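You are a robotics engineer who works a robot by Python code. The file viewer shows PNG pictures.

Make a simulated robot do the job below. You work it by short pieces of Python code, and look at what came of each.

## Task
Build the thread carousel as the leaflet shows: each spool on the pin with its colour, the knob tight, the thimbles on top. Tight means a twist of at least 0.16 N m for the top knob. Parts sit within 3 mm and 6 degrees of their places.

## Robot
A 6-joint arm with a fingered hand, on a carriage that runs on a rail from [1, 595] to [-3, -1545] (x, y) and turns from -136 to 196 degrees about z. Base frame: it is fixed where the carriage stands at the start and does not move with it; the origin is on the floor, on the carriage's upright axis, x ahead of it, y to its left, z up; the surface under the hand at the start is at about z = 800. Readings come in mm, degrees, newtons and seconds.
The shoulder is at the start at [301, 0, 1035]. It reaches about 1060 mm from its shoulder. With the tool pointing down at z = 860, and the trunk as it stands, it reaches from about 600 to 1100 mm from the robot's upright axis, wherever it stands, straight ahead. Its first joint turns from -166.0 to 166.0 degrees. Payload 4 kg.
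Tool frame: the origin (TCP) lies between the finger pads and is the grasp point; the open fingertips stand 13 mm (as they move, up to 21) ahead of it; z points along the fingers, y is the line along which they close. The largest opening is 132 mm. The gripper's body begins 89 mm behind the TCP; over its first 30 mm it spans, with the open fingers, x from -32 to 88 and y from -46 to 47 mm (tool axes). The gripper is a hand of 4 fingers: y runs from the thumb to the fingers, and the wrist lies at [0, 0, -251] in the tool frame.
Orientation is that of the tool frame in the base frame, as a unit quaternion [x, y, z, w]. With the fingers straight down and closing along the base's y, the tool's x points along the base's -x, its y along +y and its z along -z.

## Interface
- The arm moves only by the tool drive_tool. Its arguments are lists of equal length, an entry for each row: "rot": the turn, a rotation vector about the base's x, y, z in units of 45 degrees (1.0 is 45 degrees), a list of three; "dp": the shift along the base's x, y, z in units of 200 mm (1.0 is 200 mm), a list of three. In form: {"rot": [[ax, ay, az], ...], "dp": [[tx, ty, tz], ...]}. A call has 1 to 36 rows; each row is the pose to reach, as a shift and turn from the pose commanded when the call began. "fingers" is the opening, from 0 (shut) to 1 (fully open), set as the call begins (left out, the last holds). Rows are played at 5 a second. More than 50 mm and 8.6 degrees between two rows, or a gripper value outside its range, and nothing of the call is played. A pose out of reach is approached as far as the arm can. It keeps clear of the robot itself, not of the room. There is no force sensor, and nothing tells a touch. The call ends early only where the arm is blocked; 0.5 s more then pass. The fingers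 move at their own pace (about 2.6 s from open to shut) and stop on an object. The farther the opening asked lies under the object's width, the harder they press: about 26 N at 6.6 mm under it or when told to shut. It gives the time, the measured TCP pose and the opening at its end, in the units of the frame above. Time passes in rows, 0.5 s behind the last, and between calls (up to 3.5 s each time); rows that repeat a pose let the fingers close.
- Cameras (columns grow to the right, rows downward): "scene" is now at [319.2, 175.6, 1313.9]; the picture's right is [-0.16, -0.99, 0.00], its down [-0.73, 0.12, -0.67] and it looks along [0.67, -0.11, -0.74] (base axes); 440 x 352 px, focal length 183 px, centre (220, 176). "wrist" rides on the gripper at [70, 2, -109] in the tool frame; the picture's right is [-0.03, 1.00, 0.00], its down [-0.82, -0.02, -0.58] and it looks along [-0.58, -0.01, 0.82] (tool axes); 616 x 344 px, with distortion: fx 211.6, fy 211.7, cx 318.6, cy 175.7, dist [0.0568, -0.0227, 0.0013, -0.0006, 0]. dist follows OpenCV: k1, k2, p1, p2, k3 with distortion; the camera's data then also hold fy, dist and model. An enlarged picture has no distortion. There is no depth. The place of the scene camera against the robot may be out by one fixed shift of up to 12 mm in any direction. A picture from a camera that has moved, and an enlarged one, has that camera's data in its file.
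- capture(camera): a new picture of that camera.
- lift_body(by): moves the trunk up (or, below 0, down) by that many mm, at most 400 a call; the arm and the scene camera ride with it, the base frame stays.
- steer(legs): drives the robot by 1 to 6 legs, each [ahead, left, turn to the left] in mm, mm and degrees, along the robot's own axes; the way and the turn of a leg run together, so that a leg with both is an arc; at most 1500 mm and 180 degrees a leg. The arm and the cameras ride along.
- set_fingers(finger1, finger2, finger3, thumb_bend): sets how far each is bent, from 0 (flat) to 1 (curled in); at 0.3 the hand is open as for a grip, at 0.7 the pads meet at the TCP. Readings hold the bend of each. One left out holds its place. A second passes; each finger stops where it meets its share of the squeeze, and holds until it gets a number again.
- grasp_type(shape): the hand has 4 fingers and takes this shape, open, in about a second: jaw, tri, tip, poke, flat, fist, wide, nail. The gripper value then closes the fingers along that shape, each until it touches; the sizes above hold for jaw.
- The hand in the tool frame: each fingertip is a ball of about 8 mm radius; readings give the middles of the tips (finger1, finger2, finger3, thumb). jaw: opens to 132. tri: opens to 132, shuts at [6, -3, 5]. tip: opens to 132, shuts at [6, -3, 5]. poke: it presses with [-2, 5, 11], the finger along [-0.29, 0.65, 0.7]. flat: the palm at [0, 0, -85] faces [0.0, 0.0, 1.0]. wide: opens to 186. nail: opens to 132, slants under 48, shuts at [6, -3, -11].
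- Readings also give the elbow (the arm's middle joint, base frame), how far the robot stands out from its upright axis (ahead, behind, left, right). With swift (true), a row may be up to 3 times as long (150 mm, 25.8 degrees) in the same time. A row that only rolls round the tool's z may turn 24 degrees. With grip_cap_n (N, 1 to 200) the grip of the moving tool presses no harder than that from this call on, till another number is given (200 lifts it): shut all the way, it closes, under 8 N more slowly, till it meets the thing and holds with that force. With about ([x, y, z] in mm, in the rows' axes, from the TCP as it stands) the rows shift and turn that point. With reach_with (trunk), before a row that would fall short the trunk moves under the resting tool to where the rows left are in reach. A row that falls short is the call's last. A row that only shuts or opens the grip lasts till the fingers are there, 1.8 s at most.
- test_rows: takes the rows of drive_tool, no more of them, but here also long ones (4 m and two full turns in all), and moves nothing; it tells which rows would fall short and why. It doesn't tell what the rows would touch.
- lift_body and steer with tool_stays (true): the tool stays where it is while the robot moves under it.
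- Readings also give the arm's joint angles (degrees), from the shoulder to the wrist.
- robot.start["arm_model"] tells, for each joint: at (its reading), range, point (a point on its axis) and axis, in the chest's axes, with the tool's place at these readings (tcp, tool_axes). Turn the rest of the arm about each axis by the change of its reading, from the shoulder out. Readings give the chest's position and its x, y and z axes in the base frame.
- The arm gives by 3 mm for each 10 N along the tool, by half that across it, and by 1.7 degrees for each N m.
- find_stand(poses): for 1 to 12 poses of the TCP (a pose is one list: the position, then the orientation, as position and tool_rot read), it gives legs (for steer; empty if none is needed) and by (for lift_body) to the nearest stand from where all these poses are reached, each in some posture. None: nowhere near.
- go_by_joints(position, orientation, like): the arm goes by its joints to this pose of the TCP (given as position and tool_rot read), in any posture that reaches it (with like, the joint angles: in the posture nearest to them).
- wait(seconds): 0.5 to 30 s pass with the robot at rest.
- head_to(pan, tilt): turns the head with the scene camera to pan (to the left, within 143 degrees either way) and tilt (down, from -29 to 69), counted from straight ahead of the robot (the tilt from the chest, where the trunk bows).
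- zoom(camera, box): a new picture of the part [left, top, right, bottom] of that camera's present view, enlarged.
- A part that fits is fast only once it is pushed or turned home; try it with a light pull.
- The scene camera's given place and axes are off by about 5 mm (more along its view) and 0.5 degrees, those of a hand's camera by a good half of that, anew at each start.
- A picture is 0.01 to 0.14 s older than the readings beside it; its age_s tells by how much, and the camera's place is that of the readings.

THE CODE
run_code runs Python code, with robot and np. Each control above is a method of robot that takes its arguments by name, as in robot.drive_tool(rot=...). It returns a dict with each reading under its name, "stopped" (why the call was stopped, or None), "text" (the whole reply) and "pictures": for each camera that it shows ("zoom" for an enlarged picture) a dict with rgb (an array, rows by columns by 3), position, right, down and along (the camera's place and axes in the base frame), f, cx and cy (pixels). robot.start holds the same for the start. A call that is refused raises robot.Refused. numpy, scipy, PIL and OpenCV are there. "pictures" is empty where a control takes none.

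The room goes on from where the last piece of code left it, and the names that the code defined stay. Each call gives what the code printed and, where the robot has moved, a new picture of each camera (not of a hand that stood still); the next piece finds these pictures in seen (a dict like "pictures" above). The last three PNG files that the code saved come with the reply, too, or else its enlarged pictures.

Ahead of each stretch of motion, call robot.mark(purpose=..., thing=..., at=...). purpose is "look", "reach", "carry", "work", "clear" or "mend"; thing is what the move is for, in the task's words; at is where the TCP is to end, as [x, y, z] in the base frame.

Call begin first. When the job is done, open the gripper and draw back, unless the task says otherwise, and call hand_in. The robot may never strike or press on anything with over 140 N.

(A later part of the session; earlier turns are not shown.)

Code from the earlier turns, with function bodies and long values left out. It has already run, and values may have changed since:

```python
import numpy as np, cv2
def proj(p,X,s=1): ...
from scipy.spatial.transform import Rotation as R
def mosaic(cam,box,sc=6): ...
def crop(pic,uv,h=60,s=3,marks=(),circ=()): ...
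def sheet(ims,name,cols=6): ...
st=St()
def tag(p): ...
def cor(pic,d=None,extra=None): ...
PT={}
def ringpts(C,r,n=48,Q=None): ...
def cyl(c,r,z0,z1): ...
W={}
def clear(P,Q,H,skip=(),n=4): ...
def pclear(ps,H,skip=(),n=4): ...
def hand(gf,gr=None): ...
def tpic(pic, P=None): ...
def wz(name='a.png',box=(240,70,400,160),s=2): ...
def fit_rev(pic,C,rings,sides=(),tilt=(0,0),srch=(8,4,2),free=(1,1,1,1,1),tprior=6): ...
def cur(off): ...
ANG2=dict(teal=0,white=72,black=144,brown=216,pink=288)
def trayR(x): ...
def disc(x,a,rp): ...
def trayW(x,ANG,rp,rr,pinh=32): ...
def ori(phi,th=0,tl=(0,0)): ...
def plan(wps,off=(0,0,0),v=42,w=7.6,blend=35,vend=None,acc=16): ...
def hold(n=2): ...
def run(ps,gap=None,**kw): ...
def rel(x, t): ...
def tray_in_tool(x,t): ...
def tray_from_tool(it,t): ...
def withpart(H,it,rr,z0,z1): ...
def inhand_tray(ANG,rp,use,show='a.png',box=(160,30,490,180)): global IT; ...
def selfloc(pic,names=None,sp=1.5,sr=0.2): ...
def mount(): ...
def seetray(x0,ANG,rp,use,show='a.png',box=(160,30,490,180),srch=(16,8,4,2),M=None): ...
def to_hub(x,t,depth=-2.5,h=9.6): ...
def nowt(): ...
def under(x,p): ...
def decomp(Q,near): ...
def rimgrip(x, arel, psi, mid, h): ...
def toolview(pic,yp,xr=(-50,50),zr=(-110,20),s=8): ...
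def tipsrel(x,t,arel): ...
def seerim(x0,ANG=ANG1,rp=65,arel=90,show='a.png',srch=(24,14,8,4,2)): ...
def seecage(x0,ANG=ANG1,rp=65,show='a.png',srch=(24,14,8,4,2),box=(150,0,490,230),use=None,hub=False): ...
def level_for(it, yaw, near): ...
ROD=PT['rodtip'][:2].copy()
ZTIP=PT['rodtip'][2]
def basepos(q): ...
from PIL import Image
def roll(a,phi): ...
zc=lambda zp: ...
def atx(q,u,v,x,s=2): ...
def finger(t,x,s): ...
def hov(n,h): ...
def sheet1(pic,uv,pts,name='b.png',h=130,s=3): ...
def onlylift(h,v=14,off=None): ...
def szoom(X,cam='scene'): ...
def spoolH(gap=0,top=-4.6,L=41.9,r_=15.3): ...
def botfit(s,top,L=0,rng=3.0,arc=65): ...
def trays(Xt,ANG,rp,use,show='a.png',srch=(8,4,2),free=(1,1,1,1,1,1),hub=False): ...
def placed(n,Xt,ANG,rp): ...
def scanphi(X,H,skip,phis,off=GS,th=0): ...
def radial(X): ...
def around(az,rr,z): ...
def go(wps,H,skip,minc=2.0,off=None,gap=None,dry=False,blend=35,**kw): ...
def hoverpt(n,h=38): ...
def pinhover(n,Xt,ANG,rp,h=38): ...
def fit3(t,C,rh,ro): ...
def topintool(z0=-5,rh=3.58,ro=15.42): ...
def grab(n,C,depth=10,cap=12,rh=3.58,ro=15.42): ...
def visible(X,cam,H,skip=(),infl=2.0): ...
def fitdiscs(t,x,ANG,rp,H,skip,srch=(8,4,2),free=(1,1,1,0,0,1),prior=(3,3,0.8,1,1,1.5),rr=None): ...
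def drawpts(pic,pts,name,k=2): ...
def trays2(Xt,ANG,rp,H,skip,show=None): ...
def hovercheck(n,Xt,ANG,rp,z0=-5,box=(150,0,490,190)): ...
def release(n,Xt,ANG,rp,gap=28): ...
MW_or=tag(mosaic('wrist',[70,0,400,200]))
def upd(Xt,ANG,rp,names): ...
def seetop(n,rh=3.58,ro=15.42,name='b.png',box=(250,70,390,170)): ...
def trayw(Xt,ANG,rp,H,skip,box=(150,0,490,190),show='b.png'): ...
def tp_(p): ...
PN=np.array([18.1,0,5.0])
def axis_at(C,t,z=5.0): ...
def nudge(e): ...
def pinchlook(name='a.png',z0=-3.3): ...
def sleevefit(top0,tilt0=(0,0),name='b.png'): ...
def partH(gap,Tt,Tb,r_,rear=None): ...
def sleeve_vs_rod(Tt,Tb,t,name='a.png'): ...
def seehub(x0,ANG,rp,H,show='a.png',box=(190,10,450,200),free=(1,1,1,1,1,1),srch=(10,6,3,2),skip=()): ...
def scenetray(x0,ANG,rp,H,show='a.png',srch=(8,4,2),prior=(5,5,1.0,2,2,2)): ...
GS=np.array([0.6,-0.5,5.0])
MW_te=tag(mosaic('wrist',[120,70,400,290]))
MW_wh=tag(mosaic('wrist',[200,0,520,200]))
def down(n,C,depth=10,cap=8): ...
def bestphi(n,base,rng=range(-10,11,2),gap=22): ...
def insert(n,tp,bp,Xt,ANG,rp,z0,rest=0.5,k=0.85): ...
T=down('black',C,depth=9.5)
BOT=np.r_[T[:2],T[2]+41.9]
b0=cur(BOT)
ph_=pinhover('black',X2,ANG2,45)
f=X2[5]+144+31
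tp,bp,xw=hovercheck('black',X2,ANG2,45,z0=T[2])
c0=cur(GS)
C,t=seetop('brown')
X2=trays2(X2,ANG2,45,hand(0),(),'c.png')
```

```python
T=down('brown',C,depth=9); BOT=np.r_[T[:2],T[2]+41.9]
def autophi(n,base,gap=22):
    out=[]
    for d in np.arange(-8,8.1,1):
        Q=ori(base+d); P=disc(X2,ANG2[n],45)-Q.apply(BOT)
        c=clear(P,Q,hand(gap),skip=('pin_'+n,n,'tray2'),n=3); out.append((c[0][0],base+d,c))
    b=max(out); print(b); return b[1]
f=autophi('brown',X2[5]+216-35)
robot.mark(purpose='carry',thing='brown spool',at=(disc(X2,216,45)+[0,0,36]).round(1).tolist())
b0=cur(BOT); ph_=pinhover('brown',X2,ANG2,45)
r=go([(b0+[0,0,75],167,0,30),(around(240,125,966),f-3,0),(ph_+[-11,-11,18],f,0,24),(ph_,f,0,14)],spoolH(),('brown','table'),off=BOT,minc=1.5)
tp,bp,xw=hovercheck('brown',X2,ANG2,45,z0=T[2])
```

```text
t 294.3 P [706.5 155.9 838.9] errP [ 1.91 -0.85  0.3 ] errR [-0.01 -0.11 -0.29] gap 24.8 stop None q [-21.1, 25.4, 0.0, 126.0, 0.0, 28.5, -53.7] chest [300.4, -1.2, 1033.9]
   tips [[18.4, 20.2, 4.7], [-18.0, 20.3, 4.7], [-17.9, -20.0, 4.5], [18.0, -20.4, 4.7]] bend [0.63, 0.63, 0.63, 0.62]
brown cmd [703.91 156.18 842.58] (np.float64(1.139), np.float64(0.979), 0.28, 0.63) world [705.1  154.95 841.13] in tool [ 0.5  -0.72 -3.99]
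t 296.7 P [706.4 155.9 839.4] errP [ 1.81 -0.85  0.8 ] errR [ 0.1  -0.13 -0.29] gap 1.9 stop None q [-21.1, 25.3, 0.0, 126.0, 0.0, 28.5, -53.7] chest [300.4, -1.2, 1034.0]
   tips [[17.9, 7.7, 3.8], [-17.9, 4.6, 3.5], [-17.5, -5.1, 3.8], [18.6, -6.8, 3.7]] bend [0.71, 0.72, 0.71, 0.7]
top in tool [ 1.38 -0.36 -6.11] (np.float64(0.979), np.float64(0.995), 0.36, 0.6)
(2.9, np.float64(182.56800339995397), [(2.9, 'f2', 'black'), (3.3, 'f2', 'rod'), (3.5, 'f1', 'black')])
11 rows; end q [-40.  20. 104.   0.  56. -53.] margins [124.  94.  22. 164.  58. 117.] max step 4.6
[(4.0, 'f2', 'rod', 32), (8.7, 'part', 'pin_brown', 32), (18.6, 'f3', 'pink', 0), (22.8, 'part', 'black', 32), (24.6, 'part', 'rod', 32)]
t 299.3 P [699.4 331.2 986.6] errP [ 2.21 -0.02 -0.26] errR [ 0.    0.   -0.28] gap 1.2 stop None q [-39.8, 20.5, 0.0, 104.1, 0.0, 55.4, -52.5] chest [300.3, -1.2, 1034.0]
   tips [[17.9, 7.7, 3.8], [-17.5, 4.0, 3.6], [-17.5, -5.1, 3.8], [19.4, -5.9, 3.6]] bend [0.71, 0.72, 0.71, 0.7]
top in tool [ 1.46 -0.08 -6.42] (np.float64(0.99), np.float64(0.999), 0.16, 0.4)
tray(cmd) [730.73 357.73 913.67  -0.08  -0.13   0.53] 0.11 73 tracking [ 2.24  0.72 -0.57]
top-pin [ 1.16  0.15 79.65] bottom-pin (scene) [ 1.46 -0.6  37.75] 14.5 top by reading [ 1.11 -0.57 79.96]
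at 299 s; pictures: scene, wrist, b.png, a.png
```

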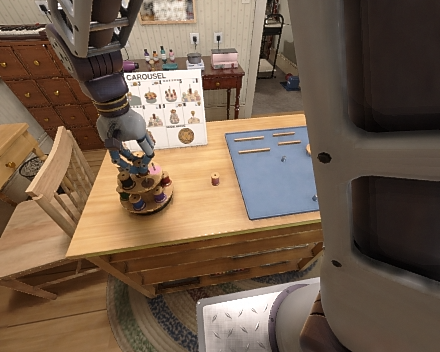

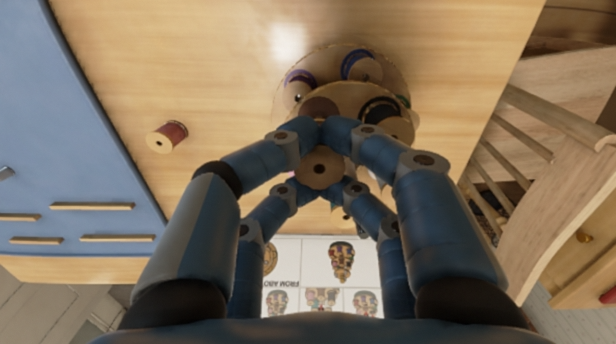

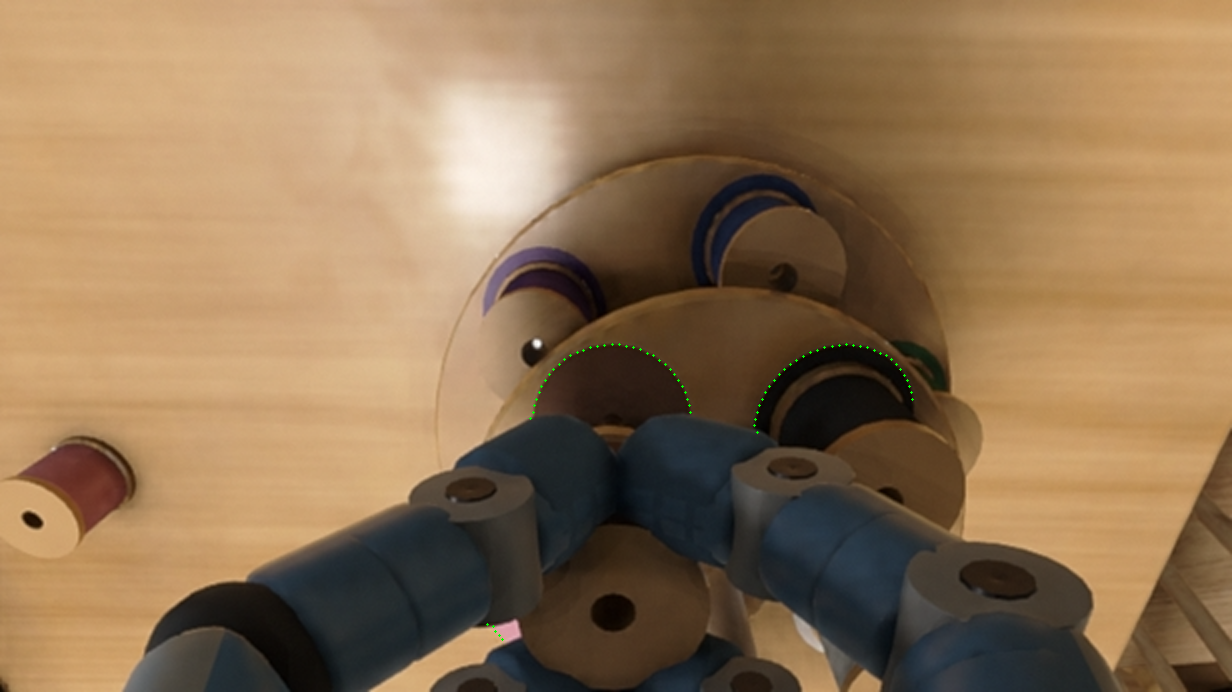

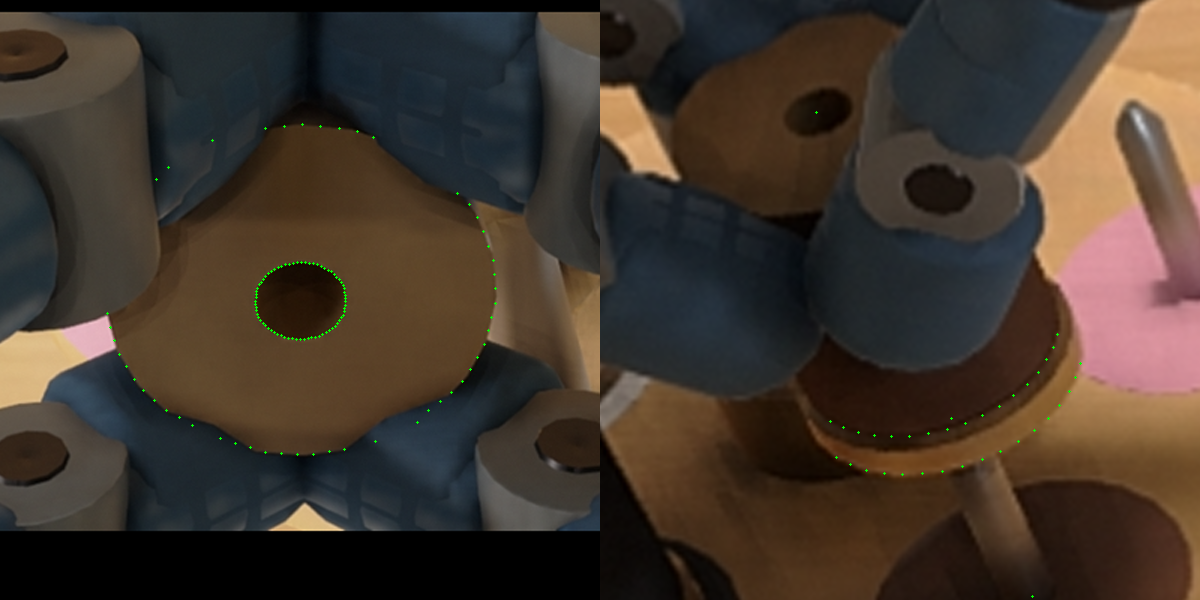

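```python
d=insert('brown',tp,bp,X2,ANG2,45,-6.4); release('brown',X2,ANG2,45,gap=22)
z=wz('c.png',box=(220,70,420,230),s=1)
robot.mark(purpose='reach',thing='pink spool',at=(PT['pink']-[0,0,4]).round(1).tolist())
c0=cur(GS)
r=go([(c0+[0,0,36],st.phi,0,13),(around(228,90,992),st.phi,0,30),(hoverpt('pink',85),150,0,42),(hoverpt('pink'),148,0,22)],hand(22),('pin_brown',),minc=0.0)
C,t=seetop('pink',name=None)
X2=trays2(X2,ANG2,45,hand(0),(),'c.png'); upd(X2,ANG2,45,('teal','white','black','brown'))
T=down('pink',C,depth=9); BOT=np.r_[T[:2],T[2]+41.9]
f=autophi('pink',X2[5]+288-145)
robot.mark(purpose='carry',thing='pink spool',at=(disc(X2,288,45)+[0,0,36]).round(1).tolist())
b0=cur(BOT); ph_=pinhover('pink',X2,ANG2,45)
r=go([(b0+[0,0,85],148,0,30),(around(283,125,966),f,0),(ph_+[4,-16,18],f,0,24),(ph_,f,0,14)],spoolH(),('pink','table'),off=BOT,minc=1.5)
tp,bp,xw=hovercheck('pink',X2,ANG2,45,z0=T[2])
```

```text
t 301.1 P [698.2 331.8 950.9] errP [2.2  0.19 1.29] errR [ 0.11  0.   -0.28] gap 1.1 stop None q [-39.9, 22.8, 0.0, 106.7, 0.1, 50.5, -52.5] chest [300.3, -1.2, 1034.0]
   tips [[17.9, 7.7, 3.8], [-17.5, 4.0, 3.6], [-17.5, -5.1, 3.8], [19.4, -5.9, 3.6]] bend [0.71, 0.72, 0.71, 0.7]
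top in tool [ 1.45 -0.07 -6.4 ] (np.float64(0.993), np.float64(1.002), 0.16, 0.49)
t 302.4 P [697.7 331.8 950.8] errP [1.7  0.19 1.19] errR [ 0.11  0.   -0.28] gap 22.4 stop None q [-39.9, 22.7, 0.0, 106.8, 0.1, 50.4, -52.4] chest [300.3, -1.2, 1034.0]
   tips [[18.0, 21.0, 6.5], [-17.7, 19.3, 4.8], [-18.7, -18.8, 5.3], [17.6, -20.2, 4.5]] bend [0.63, 0.63, 0.63, 0.63]
11 rows; end q [-15.  24. 117.   0.  39. -42.] margins [124.  94.  30. 164.  60. 118.] max step 4.8
[(1.6, 'f2', 'brown', 0), (1.6, 'f3', 'brown', 0), (2.7, 'th', 'brown', 0), (2.8, 'f1', 'brown', 0), (4.7, 'f2', 'black', 0)]
t 305.1 P [760.1 125.6 887.3] errP [ 1.05 -0.41  1.18] errR [ 0.11 -0.03 -0.27] gap 21.4 stop None q [-15.2, 23.8, 0.0, 117.3, 0.2, 38.9, -42.7] chest [300.4, -1.2, 1034.0]
   tips [[17.5, 18.4, 6.2], [-17.7, 19.3, 4.8], [-18.7, -18.8, 5.3], [17.6, -19.1, 5.3]] bend [0.63, 0.63, 0.63, 0.64]
pink cmd [758.25 126.95 842.62] (np.float64(1.006), np.float64(0.972), 0.15, 0.48) world [757.57 125.93 843.98] in tool [ 1.02  0.31 43.5 ]
tray(scene) [732.85 358.34 913.1   -0.08  -0.13   0.46] 0.14 192
t 306.4 P [759.7 126.8 838.7] errP [ 0.68 -0.25  0.08] errR [ 0.11 -0.03 -0.27] gap 21.4 stop None q [-15.4, 29.1, 0.0, 118.4, 0.3, 32.5, -42.5] chest [300.3, -1.2, 1034.0]
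   tips [[17.5, 18.4, 6.2], [-17.7, 19.3, 4.8], [-18.7, -18.8, 5.3], [17.6, -19.1, 5.3]] bend [0.63, 0.63, 0.63, 0.64]
pink cmd [757.89 125.4  842.26] (np.float64(1.014), np.float64(1.001), 0.3, 0.14) world [759.45 126.23 843.03] in tool [ 0.09 -2.   -3.65]
t 308.0 P [760.3 126.9 840.5] errP [1.57 1.09 1.88] errR [ 0.11 -0.03 -0.27] gap 0.1 stop None q [-15.3, 29.0, 0.0, 118.6, 0.3, 32.4, -42.7] chest [300.3, -1.2, 1034.0]
   tips [[17.8, 7.2, 5.8], [-18.5, 5.7, 3.6], [-17.6, -5.0, 4.9], [20.2, -4.5, 5.0]] bend [0.7, 0.71, 0.71, 0.7]
top in tool [-0.11  0.52 -3.35] (np.float64(1.055), np.float64(1.001), 0.46, 0.39)
(5.2, np.float64(144.46414688053756), [(5.2, 'f1', 'rod'), (5.3, 'f2', 'teal'), (5.4, 'f1', 'teal')])
11 rows; end q [-35.  24.  99.   0.  58. -19.] margins [129.  91.  29. 164.  55. 129.] max step 4.6
[(4.8, 'f1', 'rod', 32), (9.8, 'part', 'pin_pink', 32), (21.4, 'part', 'brown', 32), (24.1, 'part', 'teal', 32), (25.7, 'th', 'brown', 32)]
t 310.7 P [746.1 314.6 990.5] errP [0.46 0.06 0.75] errR [-0.18  0.18  0.01] gap 0.1 stop None q [-35.2, 23.6, 0.0, 98.5, -0.1, 58.1, -19.1] chest [300.4, -1.2, 1034.0]
   tips [[18.0, 5.5, 6.4], [-18.5, 5.7, 3.6], [-17.6, -5.0, 4.9], [20.1, -3.4, 4.7]] bend [0.7, 0.71, 0.71, 0.7]
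top in tool [-0.02  0.28 -4.83] (np.float64(0.977), np.float64(0.989), 0.13, 0.52)
tray(cmd) [731.61 358.24 912.77  -0.08  -0.13   0.48] 0.18 147 tracking [1.24 0.1  0.33]
top-pin [-0.05 -0.78 81.72] bottom-pin (scene) [-0.5  -0.33 39.82] 15.1 top by reading [-0.82 -0.82 82.13]
at 311 s; pictures: scene, wrist, c.png, b.png, a.png
```

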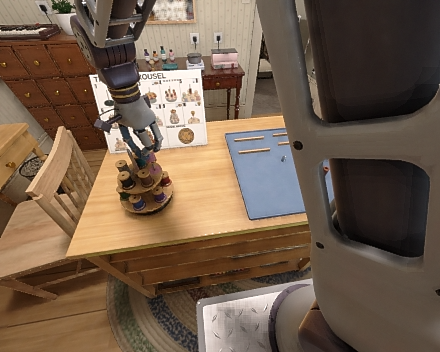

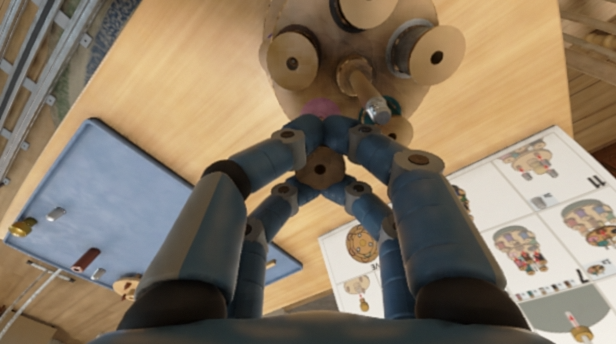

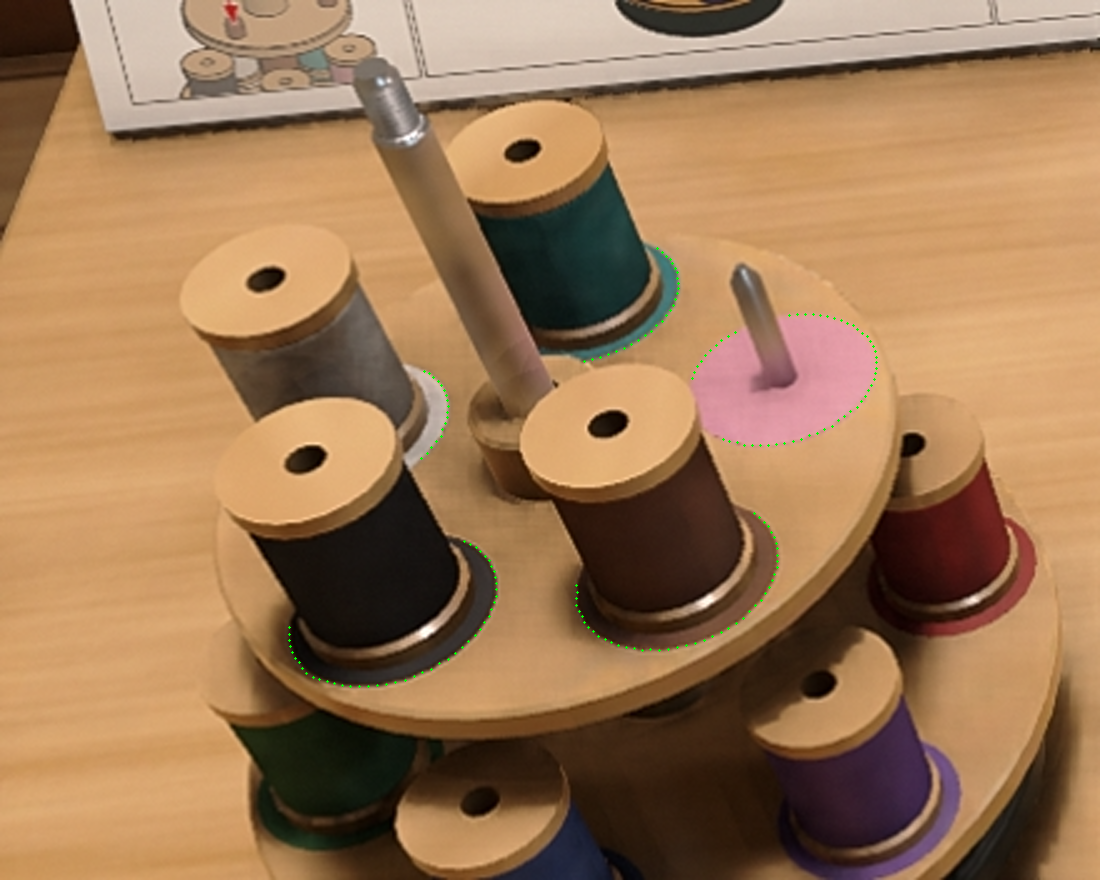

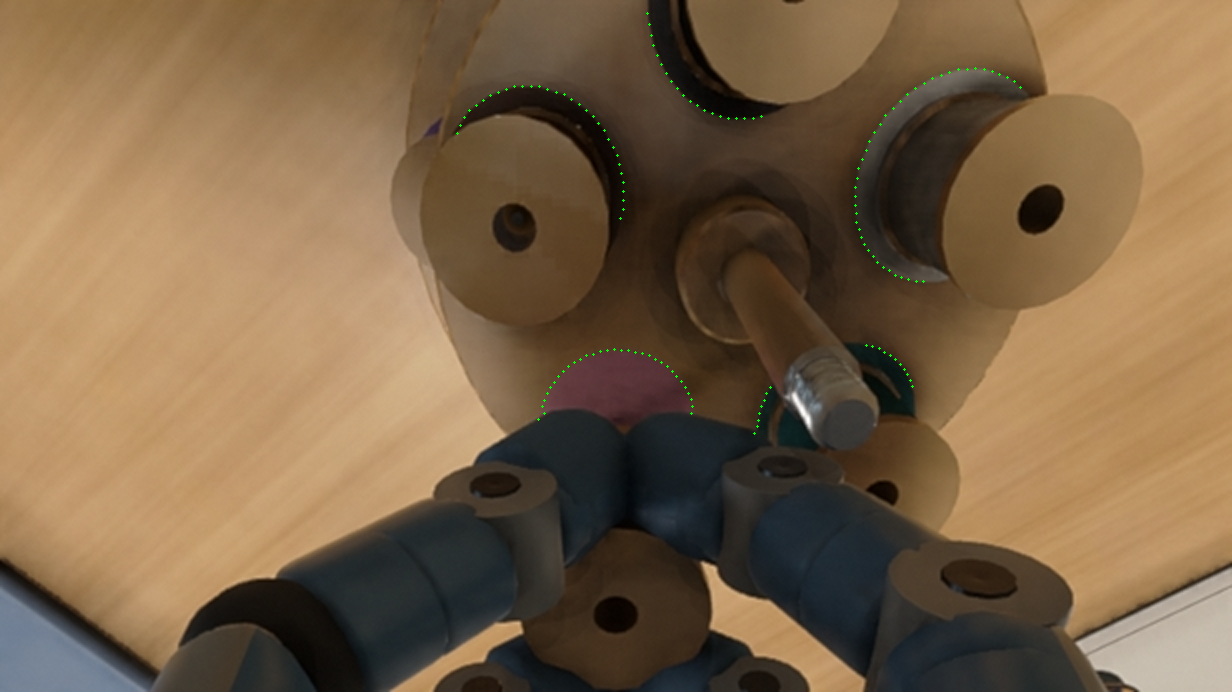

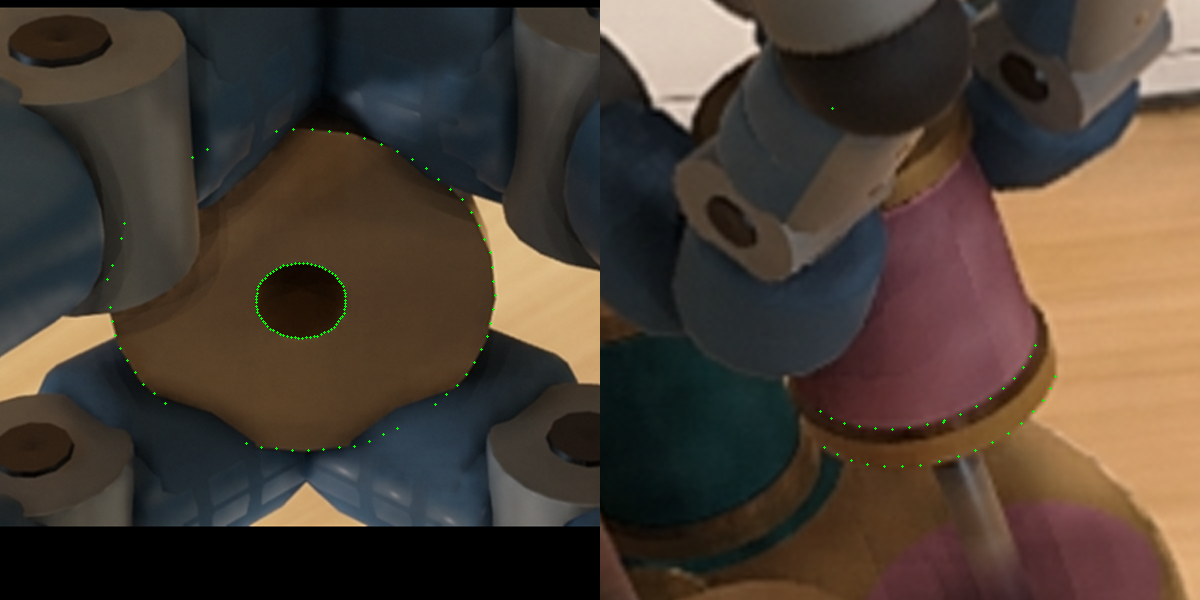

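```python
d=insert('pink',tp,bp,X2,ANG2,45,-4.6); release('pink',X2,ANG2,45,gap=24)
print(scanphi(PT['sleeveR']-[0,0,7],hand(32),('sleeveR','table'),range(70,200,15),off=PN))
robot.mark(purpose='reach',thing='second sleeve',at=(PT['sleeveR']+[9,-16,-2]).round(1).tolist())
c0=cur(PN); o=cur(PN)-cur(GS)
r=go([(c0+[0,0,36],st.phi,0,13),(around(292,95,992)+o,st.phi,0,30),(hoverpt('sleeveR',70),122,0,42),(hoverpt('sleeveR',22),120,0,20)],hand(24),('pin_pink',),minc=0.0,off=PN)
C,t=seetop('sleeveR',rh=5.48,ro=10.8,box=(250,50,390,170))
X2=trays2(X2,ANG2,45,hand(0),(),'c.png'); upd(X2,ANG2,45,tuple(ANG2))
MW_sl=tag(mosaic('wrist',[100,0,520,290]))
```

```text
t 312.4 P [747.9 315.6 952.2] errP [1.91 0.7  1.76] errR [-0.18  0.18  0.01] gap 0.1 stop None q [-35.2, 26.2, 0.0, 100.8, -0.1, 53.1, -19.1] chest [300.4, -1.2, 1034.0]
   tips [[18.0, 5.5, 6.4], [-18.5, 5.7, 3.6], [-17.6, -5.0, 4.9], [20.1, -3.4, 4.7]] bend [0.7, 0.71, 0.71, 0.7]
top in tool [ 0.07  0.27 -4.96] (np.float64(0.99), np.float64(0.999), 0.13, 0.5)
t 313.6 P [747.9 315.6 952.4] errP [1.91 0.7  1.96] errR [-0.11  0.03  0.01] gap 25.1 stop None q [-35.2, 26.2, 0.0, 100.8, -0.1, 53.1, -19.1] chest [300.3, -1.2, 1034.0]
   tips [[17.9, 20.3, 4.8], [-17.8, 19.6, 5.1], [-18.2, -20.3, 4.8], [19.8, -20.0, 5.0]] bend [0.62, 0.63, 0.63, 0.62]
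[(70, 25.0, 'f2', 'th1'), (85, 21.7, 'f2', 'th1'), (100, 23.5, 'f2', 'th1'), (115, 30.0, 'f2', 'th1'), (130, 28.2, 'f3', 'th1'), (145, 22.7, 'f3', 'th1'), (160, 22.0, 'f3', 'th1'), (175, 26.2, 'f3', 'th1'), (190, 33.5, 'f3', 'th1')]
20 rows; end q [ 34.  28. 110.   0.  41. -64.] margins [129.  90.  29. 164.  57. 107.] max step 5.3
[(1.7, 'f2', 'pink', 0), (2.3, 'f1', 'pink', 0), (3.6, 'f3', 'pink', 0), (4.2, 'th', 'pink', 0), (4.8, 'f1', 'rod', 0)]
t 318.1 P [ 731.3 -285.2  879.2] errP [ 1.68  1.64 -1.07] errR [-0.31 -0.08 -0.26] gap 24.5 stop None q [33.5, 28.7, 0.0, 110.1, -0.2, 40.9, -63.1] chest [300.3, -1.2, 1034.0]
   tips [[17.9, 20.3, 4.8], [-17.8, 19.6, 5.1], [-18.2, -20.3, 4.8], [17.9, -20.3, 5.5]] bend [0.63, 0.63, 0.63, 0.62]
sleeveR cmd [ 718.23 -273.69  853.46] (np.float64(1.002), np.float64(0.996), 0.1, 0.1) world [ 720.76 -272.43  852.88] in tool [17.2  -3.31 26.73]
tray(scene) [732.76 358.44 913.1   -0.08  -0.13   1.23] 0.13 157
at 318 s; pictures: scene, wrist, b.png, c.png
```

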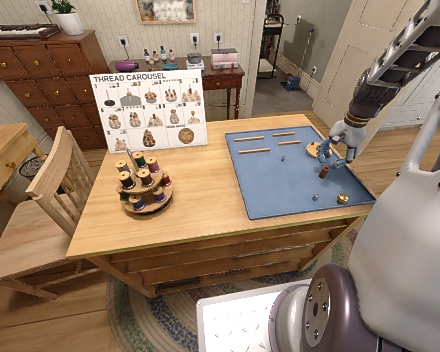

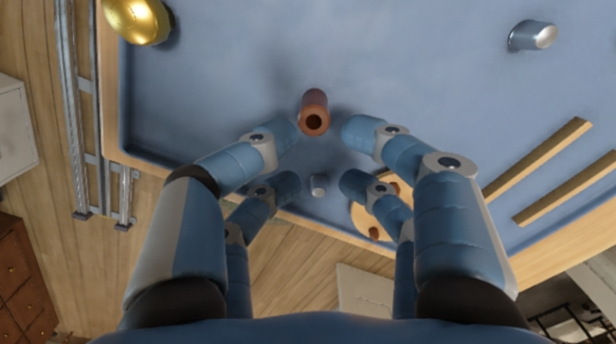

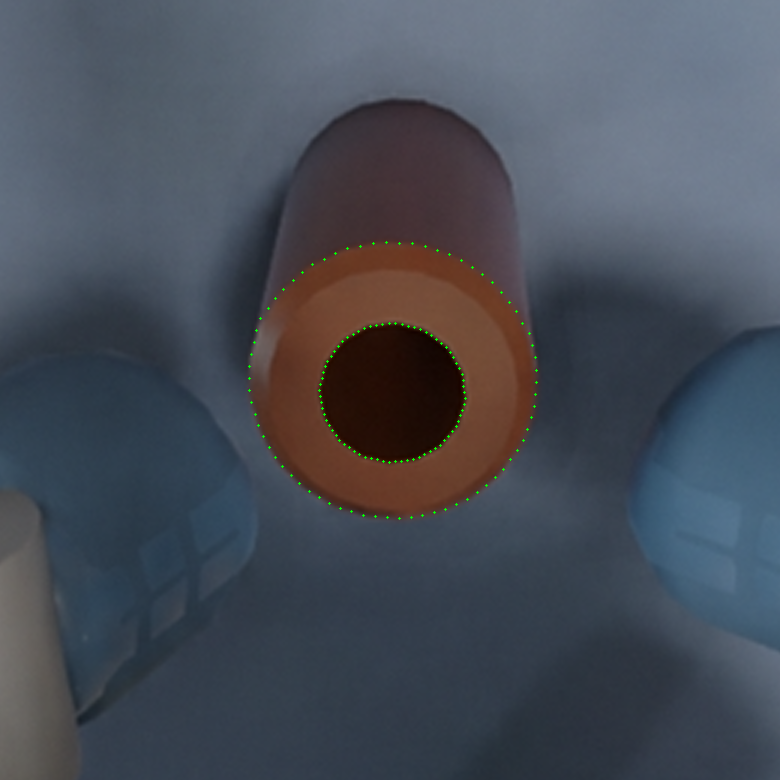

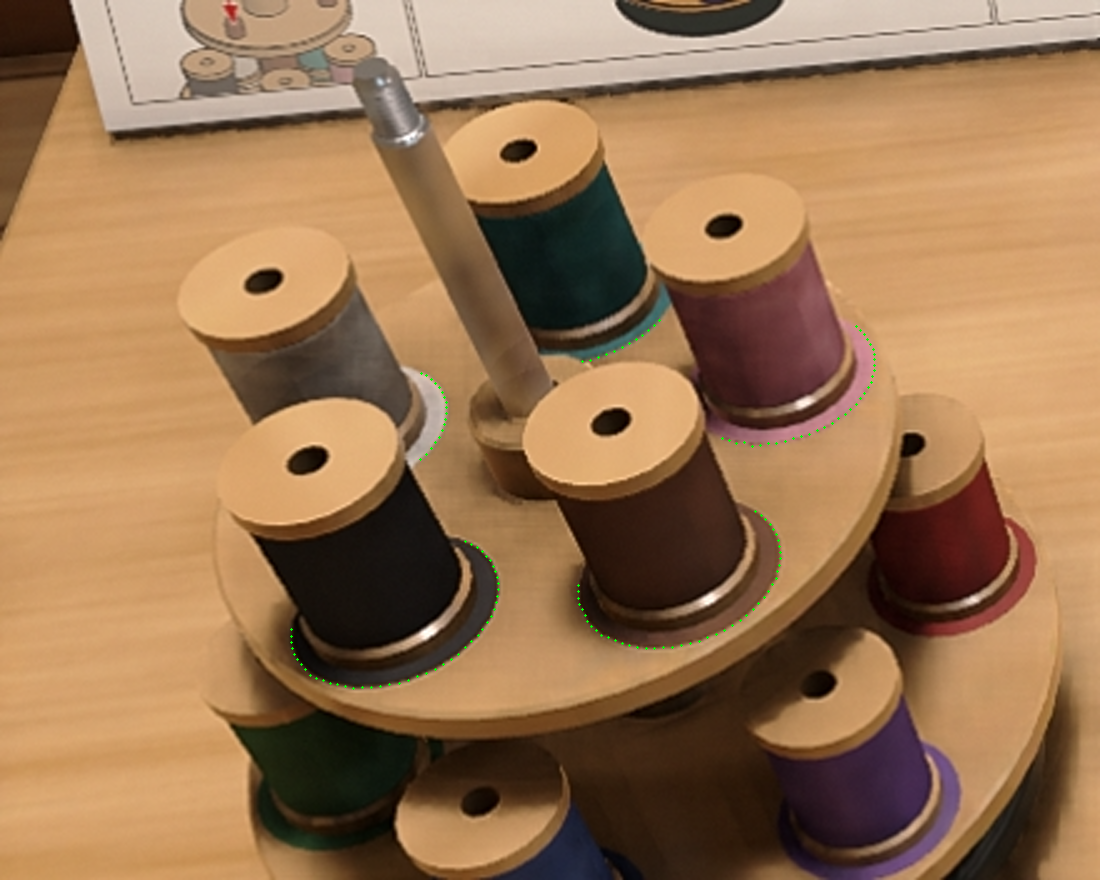

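```python
ph=st.phi
r=run(plan([(C+[0,0,10],ph,0,12),(C+[0,0,-7.5],ph,0,9)],off=PN,blend=6,acc=8),gap=33)
C3,t=seetop('sleeveR',rh=5.48,ro=10.8,box=(260,80,380,200),name=None); A=axis_at(C3,t); print(A)
e=A[:2]-[18.15,-0.3]; assert np.hypot(*e)<3
robot.mark(purpose='carry',thing='second sleeve',at=[747,348.6,972])
p=nudge(e*0.9) if (abs(e[0])>0.5 or abs(e[1])>1) else hold(1)
r=run(p*7,gap=13,grip_cap_n=5)
def sleevefit(top0,tilt0=(0,0),name='b.png'):
    zp=wz(None,(270,75,370,175)); t=tpic(zp); top=st.P+t['Qt'].apply(top0)
    top,info,pts=fit3(t,top,5.48,10.8)
    C_,tl_,e,p,mp=fit_rev(t,top,[(10.8,-44.1,-65,65,0)],sides=[(10.8,-43,-28)],tilt=tilt0,free=(0,0,0,1,1),srch=(10,5,3),tprior=20)
    bot=top+R.from_rotvec(np.radians([*tl_,0])).apply([0,0,-45.4])
    if name: sheet1(zp,proj(t,(top+bot)/2)[0],np.vstack(pts+[mp]),name,h=170,s=2.5)
    Tt=t['Qt'].inv().apply(top-st.P); Tb=t['Qt'].inv().apply(bot-st.P)
    print('top',Tt.round(2),info,'bottom',Tb.round(2),'tilt',tl_.round(2),e)
    return Tt,Tb,tl_,t
Tt,Tb,tl_,t=sleevefit(np.array([18.1,-0.3,-2.3]))
```

```text
t 319.2 P [ 728.9 -288.9  850.5] errP [ 1.62  0.47 -0.46] errR [-0.31 -0.08 -0.26] gap 33.1 stop None q [34.0, 31.4, 0.0, 111.1, -0.2, 37.3, -63.6] chest [300.4, -1.2, 1034.0]
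   tips [[17.2, 23.7, 4.7], [-18.4, 25.2, 5.4], [-18.2, -25.1, 5.2], [18.2, -23.8, 4.6]] bend [0.6, 0.6, 0.6, 0.6]
sleeveR cmd [ 719.48 -272.99  852.82] (np.float64(1.007), np.float64(1.006), 0.13, 0.09) world [ 720.21 -272.83  852.56] in tool [18.08  1.36 -1.96]
[18.11621719  1.36243612  5.        ]
t 320.7 P [ 729.4 -289.2  850.7] errP [ 0.81 -0.56 -0.26] errR [-0.31 -0.08 -0.26] gap 18.1 stop None q [33.9, 31.4, 0.0, 111.0, -0.2, 37.3, -63.5] chest [300.4, -1.2, 1034.0]
   tips [[18.1, 16.2, 5.4], [-17.7, 8.7, 1.1], [-18.2, -7.5, 2.0], [17.7, -15.6, 4.0]] bend [0.65, 0.7, 0.71, 0.64]
top [18.35  0.19 -3.32] (np.float64(0.989), np.float64(0.991), 0.14, 0.16) bottom [19.09 -0.18 42.07] tilt [0.25 0.84] 0.6
at 321 s; pictures: scene, wrist, b.png
```

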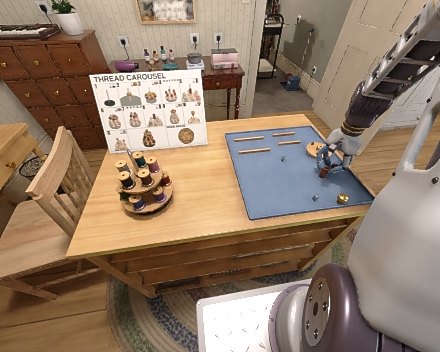

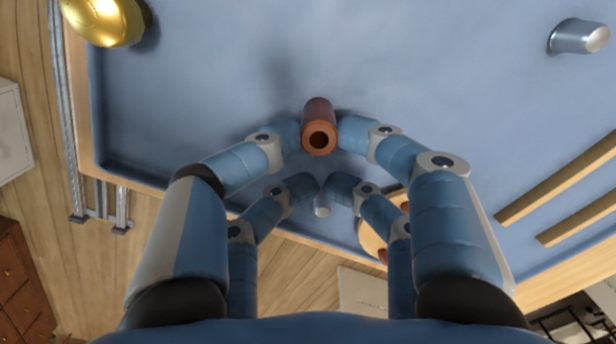

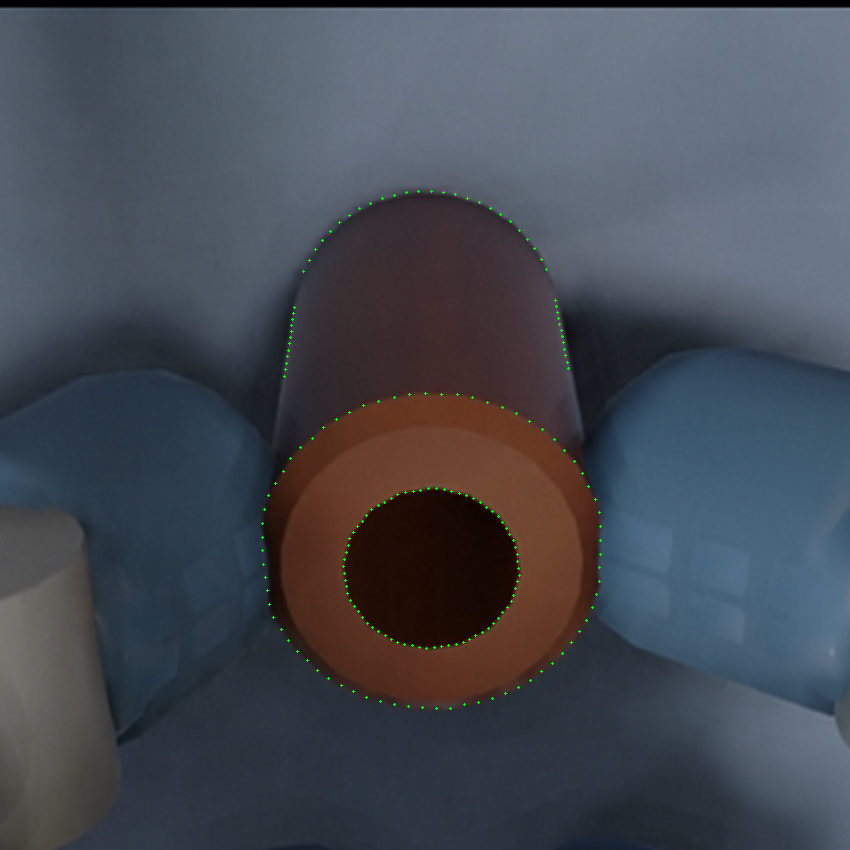

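```python
b0=cur(Tb); tgt=np.r_[ROD,ZTIP+7]-1.1*radial(np.r_[ROD,0])
r=go([(b0+[0,6,80],120,0,30),(np.r_[738,250,1035],140,0),(tgt+[0,-8,14],145,0,24),(tgt,145,0,12)],partH(15,Tt,Tb,10.8,-2),('sleeveR','table'),off=Tb)
Tt,Tb,tl_,t=sleevefit(Tt,tl_)
H=partH(15,Tt,Tb,10.8,-2)
xw,tt=trayw(X2,ANG2,45,H,('sleeveR',),box=(200,0,440,140),show='c.png')
trk=X2[:3]-xw[:3]; bot=st.P+t['Qt'].apply(Tb)+trk; print('bottom by wrist',bot.round(2))
s=szoom(np.r_[ROD,ZTIP+15]); q=cor(s)
Cb,_,eb,pb,mp=fit_rev(q,bot+[0,0,45.4],[(10.8,-44.1,-70,70,0)],sides=[(10.8,-43,-28)],free=(1,1,0,0,0),srch=(6,3,2))
print('scene bottom',(Cb-[0,0,45.4]).round(2),eb); Image.fromarray(crop(s,proj(q,np.r_[ROD,ZTIP+12])[0],60,7,[mp,proj(q,ringpts(np.r_[ROD,ZTIP],2.85,16))])).save('a.png')
```

```text
22 rows; end q [-38.  23.  88.   0.  69. -17.] margins [126.  88.  30. 164.  45. 108.] max step 5.1
[(7.1, 'part', 'rod', 65), (30.5, 'f2', 'th1', 0), (31.4, 'f3', 'th1', 0), (36.7, 'f1', 'rod', 65), (37.1, 'th', 'rod', 65)]
t 325.6 P [ 748.3  348.9 1062.7] errP [1.13 1.27 0.9 ] errR [-0.03 -0.11 -0.38] gap 17.9 stop None q [-38.0, 22.7, 0.0, 88.2, -0.1, 69.0, -16.7] chest [300.3, -1.2, 1034.0]
   tips [[18.1, 16.2, 5.4], [-17.7, 8.7, 1.1], [-18.2, -7.5, 2.0], [17.7, -15.6, 4.0]] bend [0.65, 0.71, 0.71, 0.64]
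top [18.02  0.45 -3.05] (np.float64(0.996), np.float64(1.005), 0.15, 0.28) bottom [18.74 -0.2  42.34] tilt [-0.11  1.17] 0.56
tray(cmd) [732.12 357.98 912.73  -0.08  -0.13   1.29] 0.18 158 tracking [0.65 0.46 0.37]
bottom by wrist [ 732.44  358.78 1019.83]
scene bottom [ 731.65  358.82 1019.83] 0.16
at 326 s; pictures: scene, wrist, b.png, c.png, a.png
```

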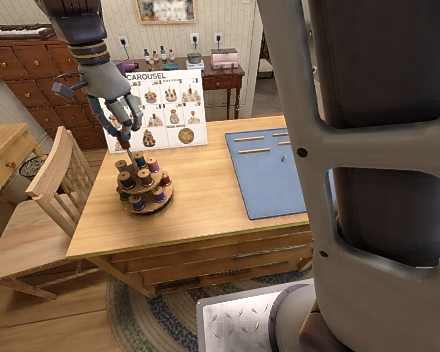

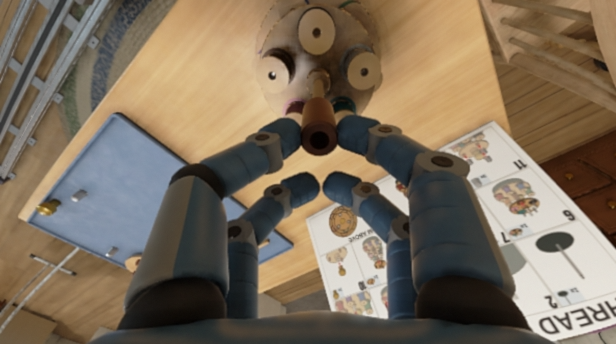

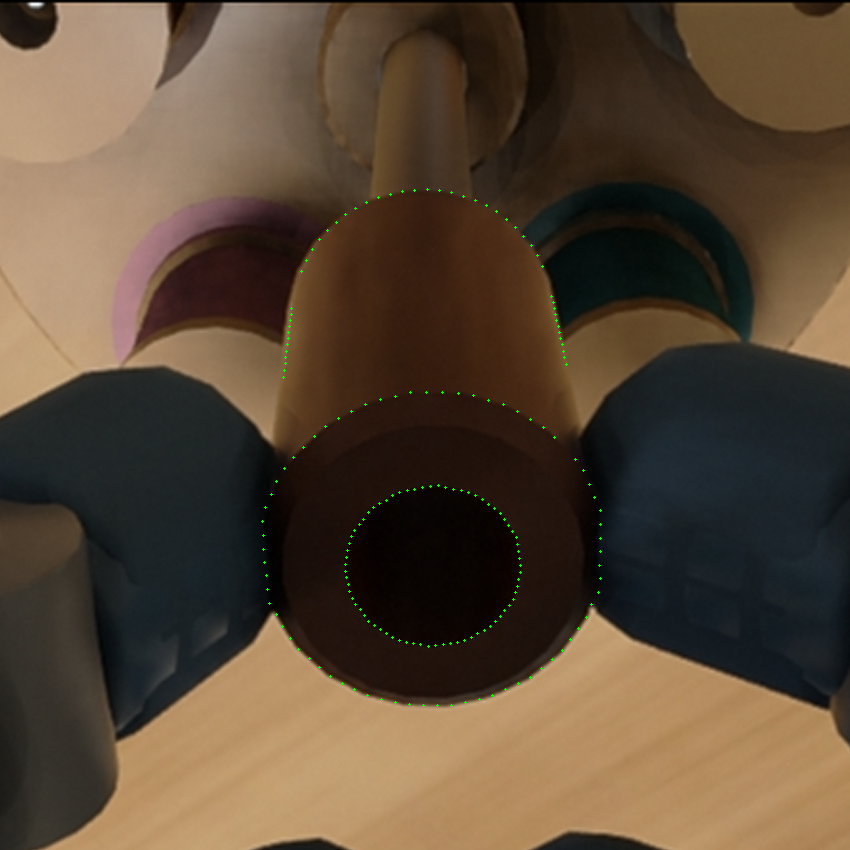

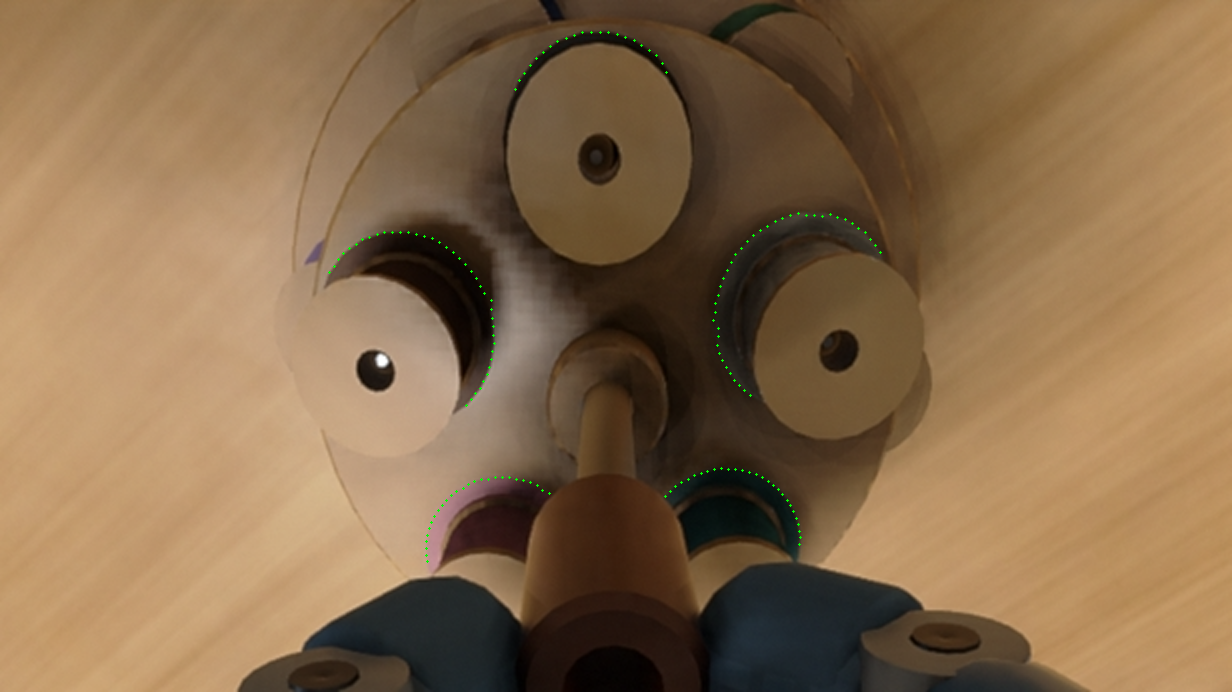

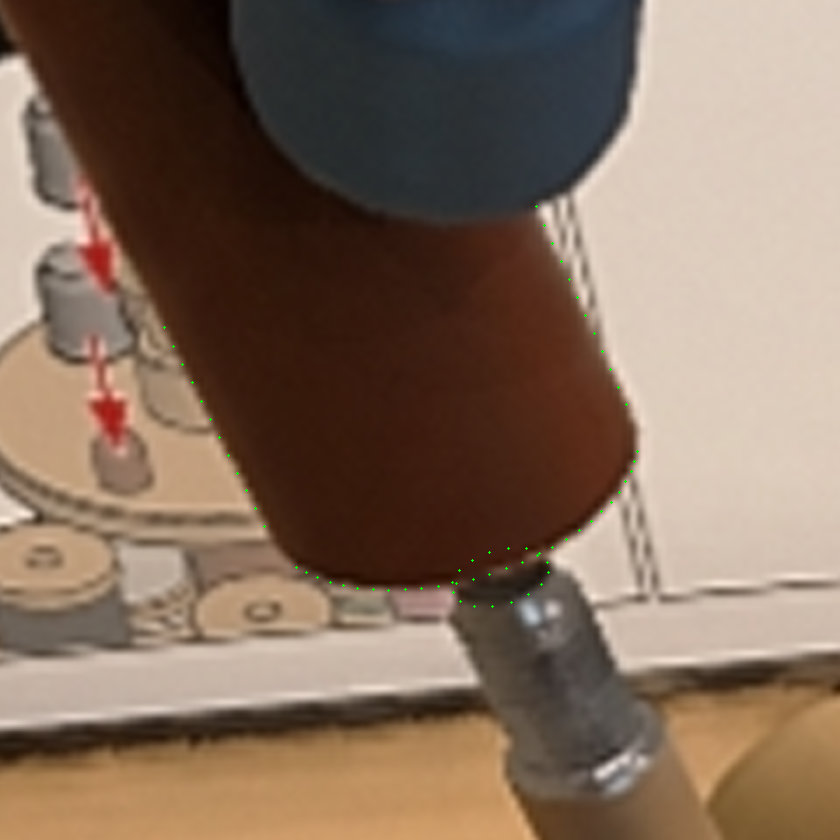

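```python
b0=cur(Tb)
ps=plan([(b0+[0,0,-30],145,0,5),(b0+[-0.4,0,-78],145,0,14),(b0+[-0.5,0,-90.4],145,0,6)],off=Tb,blend=3,acc=5,vend=1)
print(pclear(ps,hand(15,0),skip=('sleeveR','rod')),clear(ps[-1][0],ps[-1][1],hand(29),skip=('sleeveR',)))
r=run(ps)
zp=wz(None,(270,75,370,175)); tt=tpic(zp)
s=szoom(np.r_[ROD,960]); q=cor(s)
sheet([crop(s,proj(q,np.r_[ROD,960])[0],100,3),crop(zp,proj(tt,st.P+tt['Qt'].apply(Tt))[0],150,2,[proj(tt,ringpts(st.P+tt['Qt'].apply(Tt),9.5))])],'a.png')
```

```text
[(2.8, 'f3', 'pink', 12), (3.4, 'f2', 'teal', 12), (9.6, 'th', 'brown', 12), (10.9, 'f1', 'white', 12)] [(2.6, 'f2', 'teal'), (2.6, 'f3', 'pink'), (5.4, 'th', 'brown'), (6.4, 'f1', 'white')]
t 328.7 P [747.5 346.8 971.8] errP [ 0.83 -0.83  0.4 ] errR [ 0.07 -0.14 -0.38] gap 18.0 stop None q [-37.9, 27.0, 0.0, 96.0, -0.1, 56.9, -16.7] chest [300.4, -1.2, 1034.0]
   tips [[18.1, 16.2, 5.4], [-17.7, 8.7, 1.1], [-18.2, -7.5, 2.0], [17.7, -15.6, 4.0]] bend [0.65, 0.71, 0.71, 0.64]
at 329 s; pictures: scene, wrist, a.png
```

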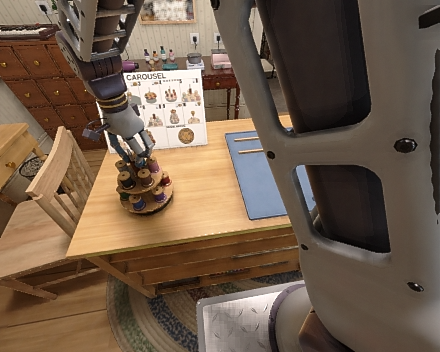

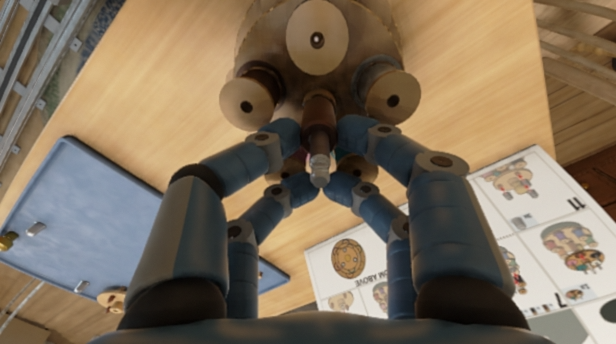

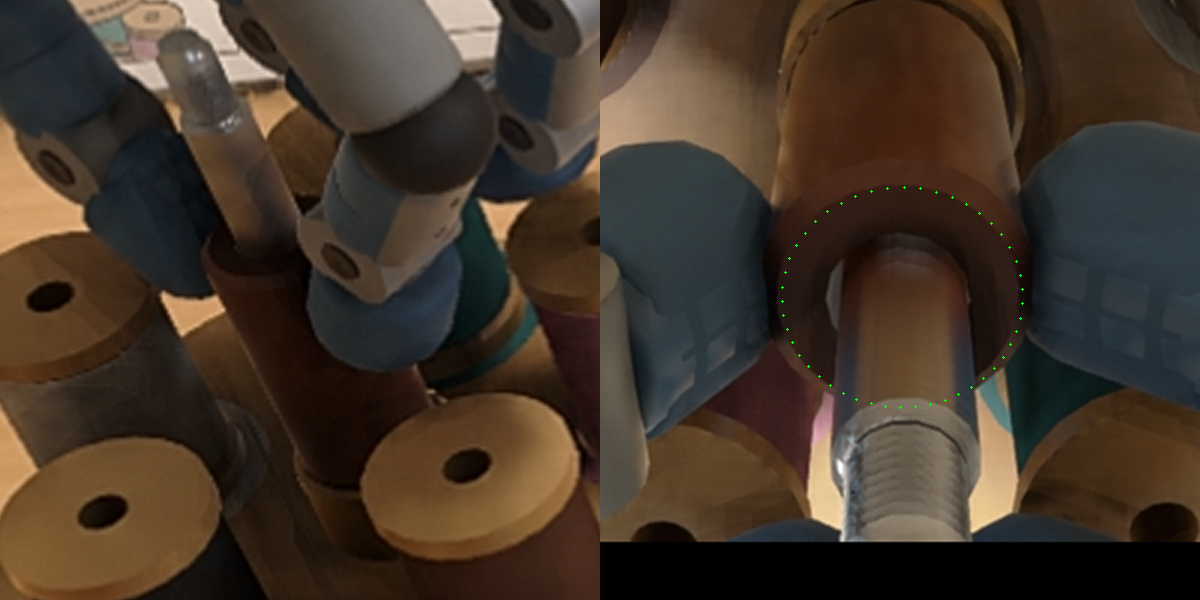

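```python
W['sleeveR']=[cyl(ROD,10.8,929,974.4)]
qq=cor(MW_or); Image.fromarray(crop(MW_or,proj(qq,[840,-326,830])[0],520,1)).save('a.png')
qq=cor(MW_wh); i1=crop(MW_wh,proj(qq,[603,-269,830])[0],250,2)
qq=cor(MW_te); i2=crop(MW_te,proj(qq,[603,-269,825])[0],170,500/170); i3=crop(MW_te,proj(qq,[627,-193,820])[0],125,4)
sheet([i1,i2[:1000,:1000]],'b.png'); 
qq=cor(MW_or); i4=crop(MW_or,proj(qq,[762,-339,820])[0],125,4)
sheet([i3,i4],'c.png')
```

```text
at 329 s; pictures: a.png, b.png, c.png
```

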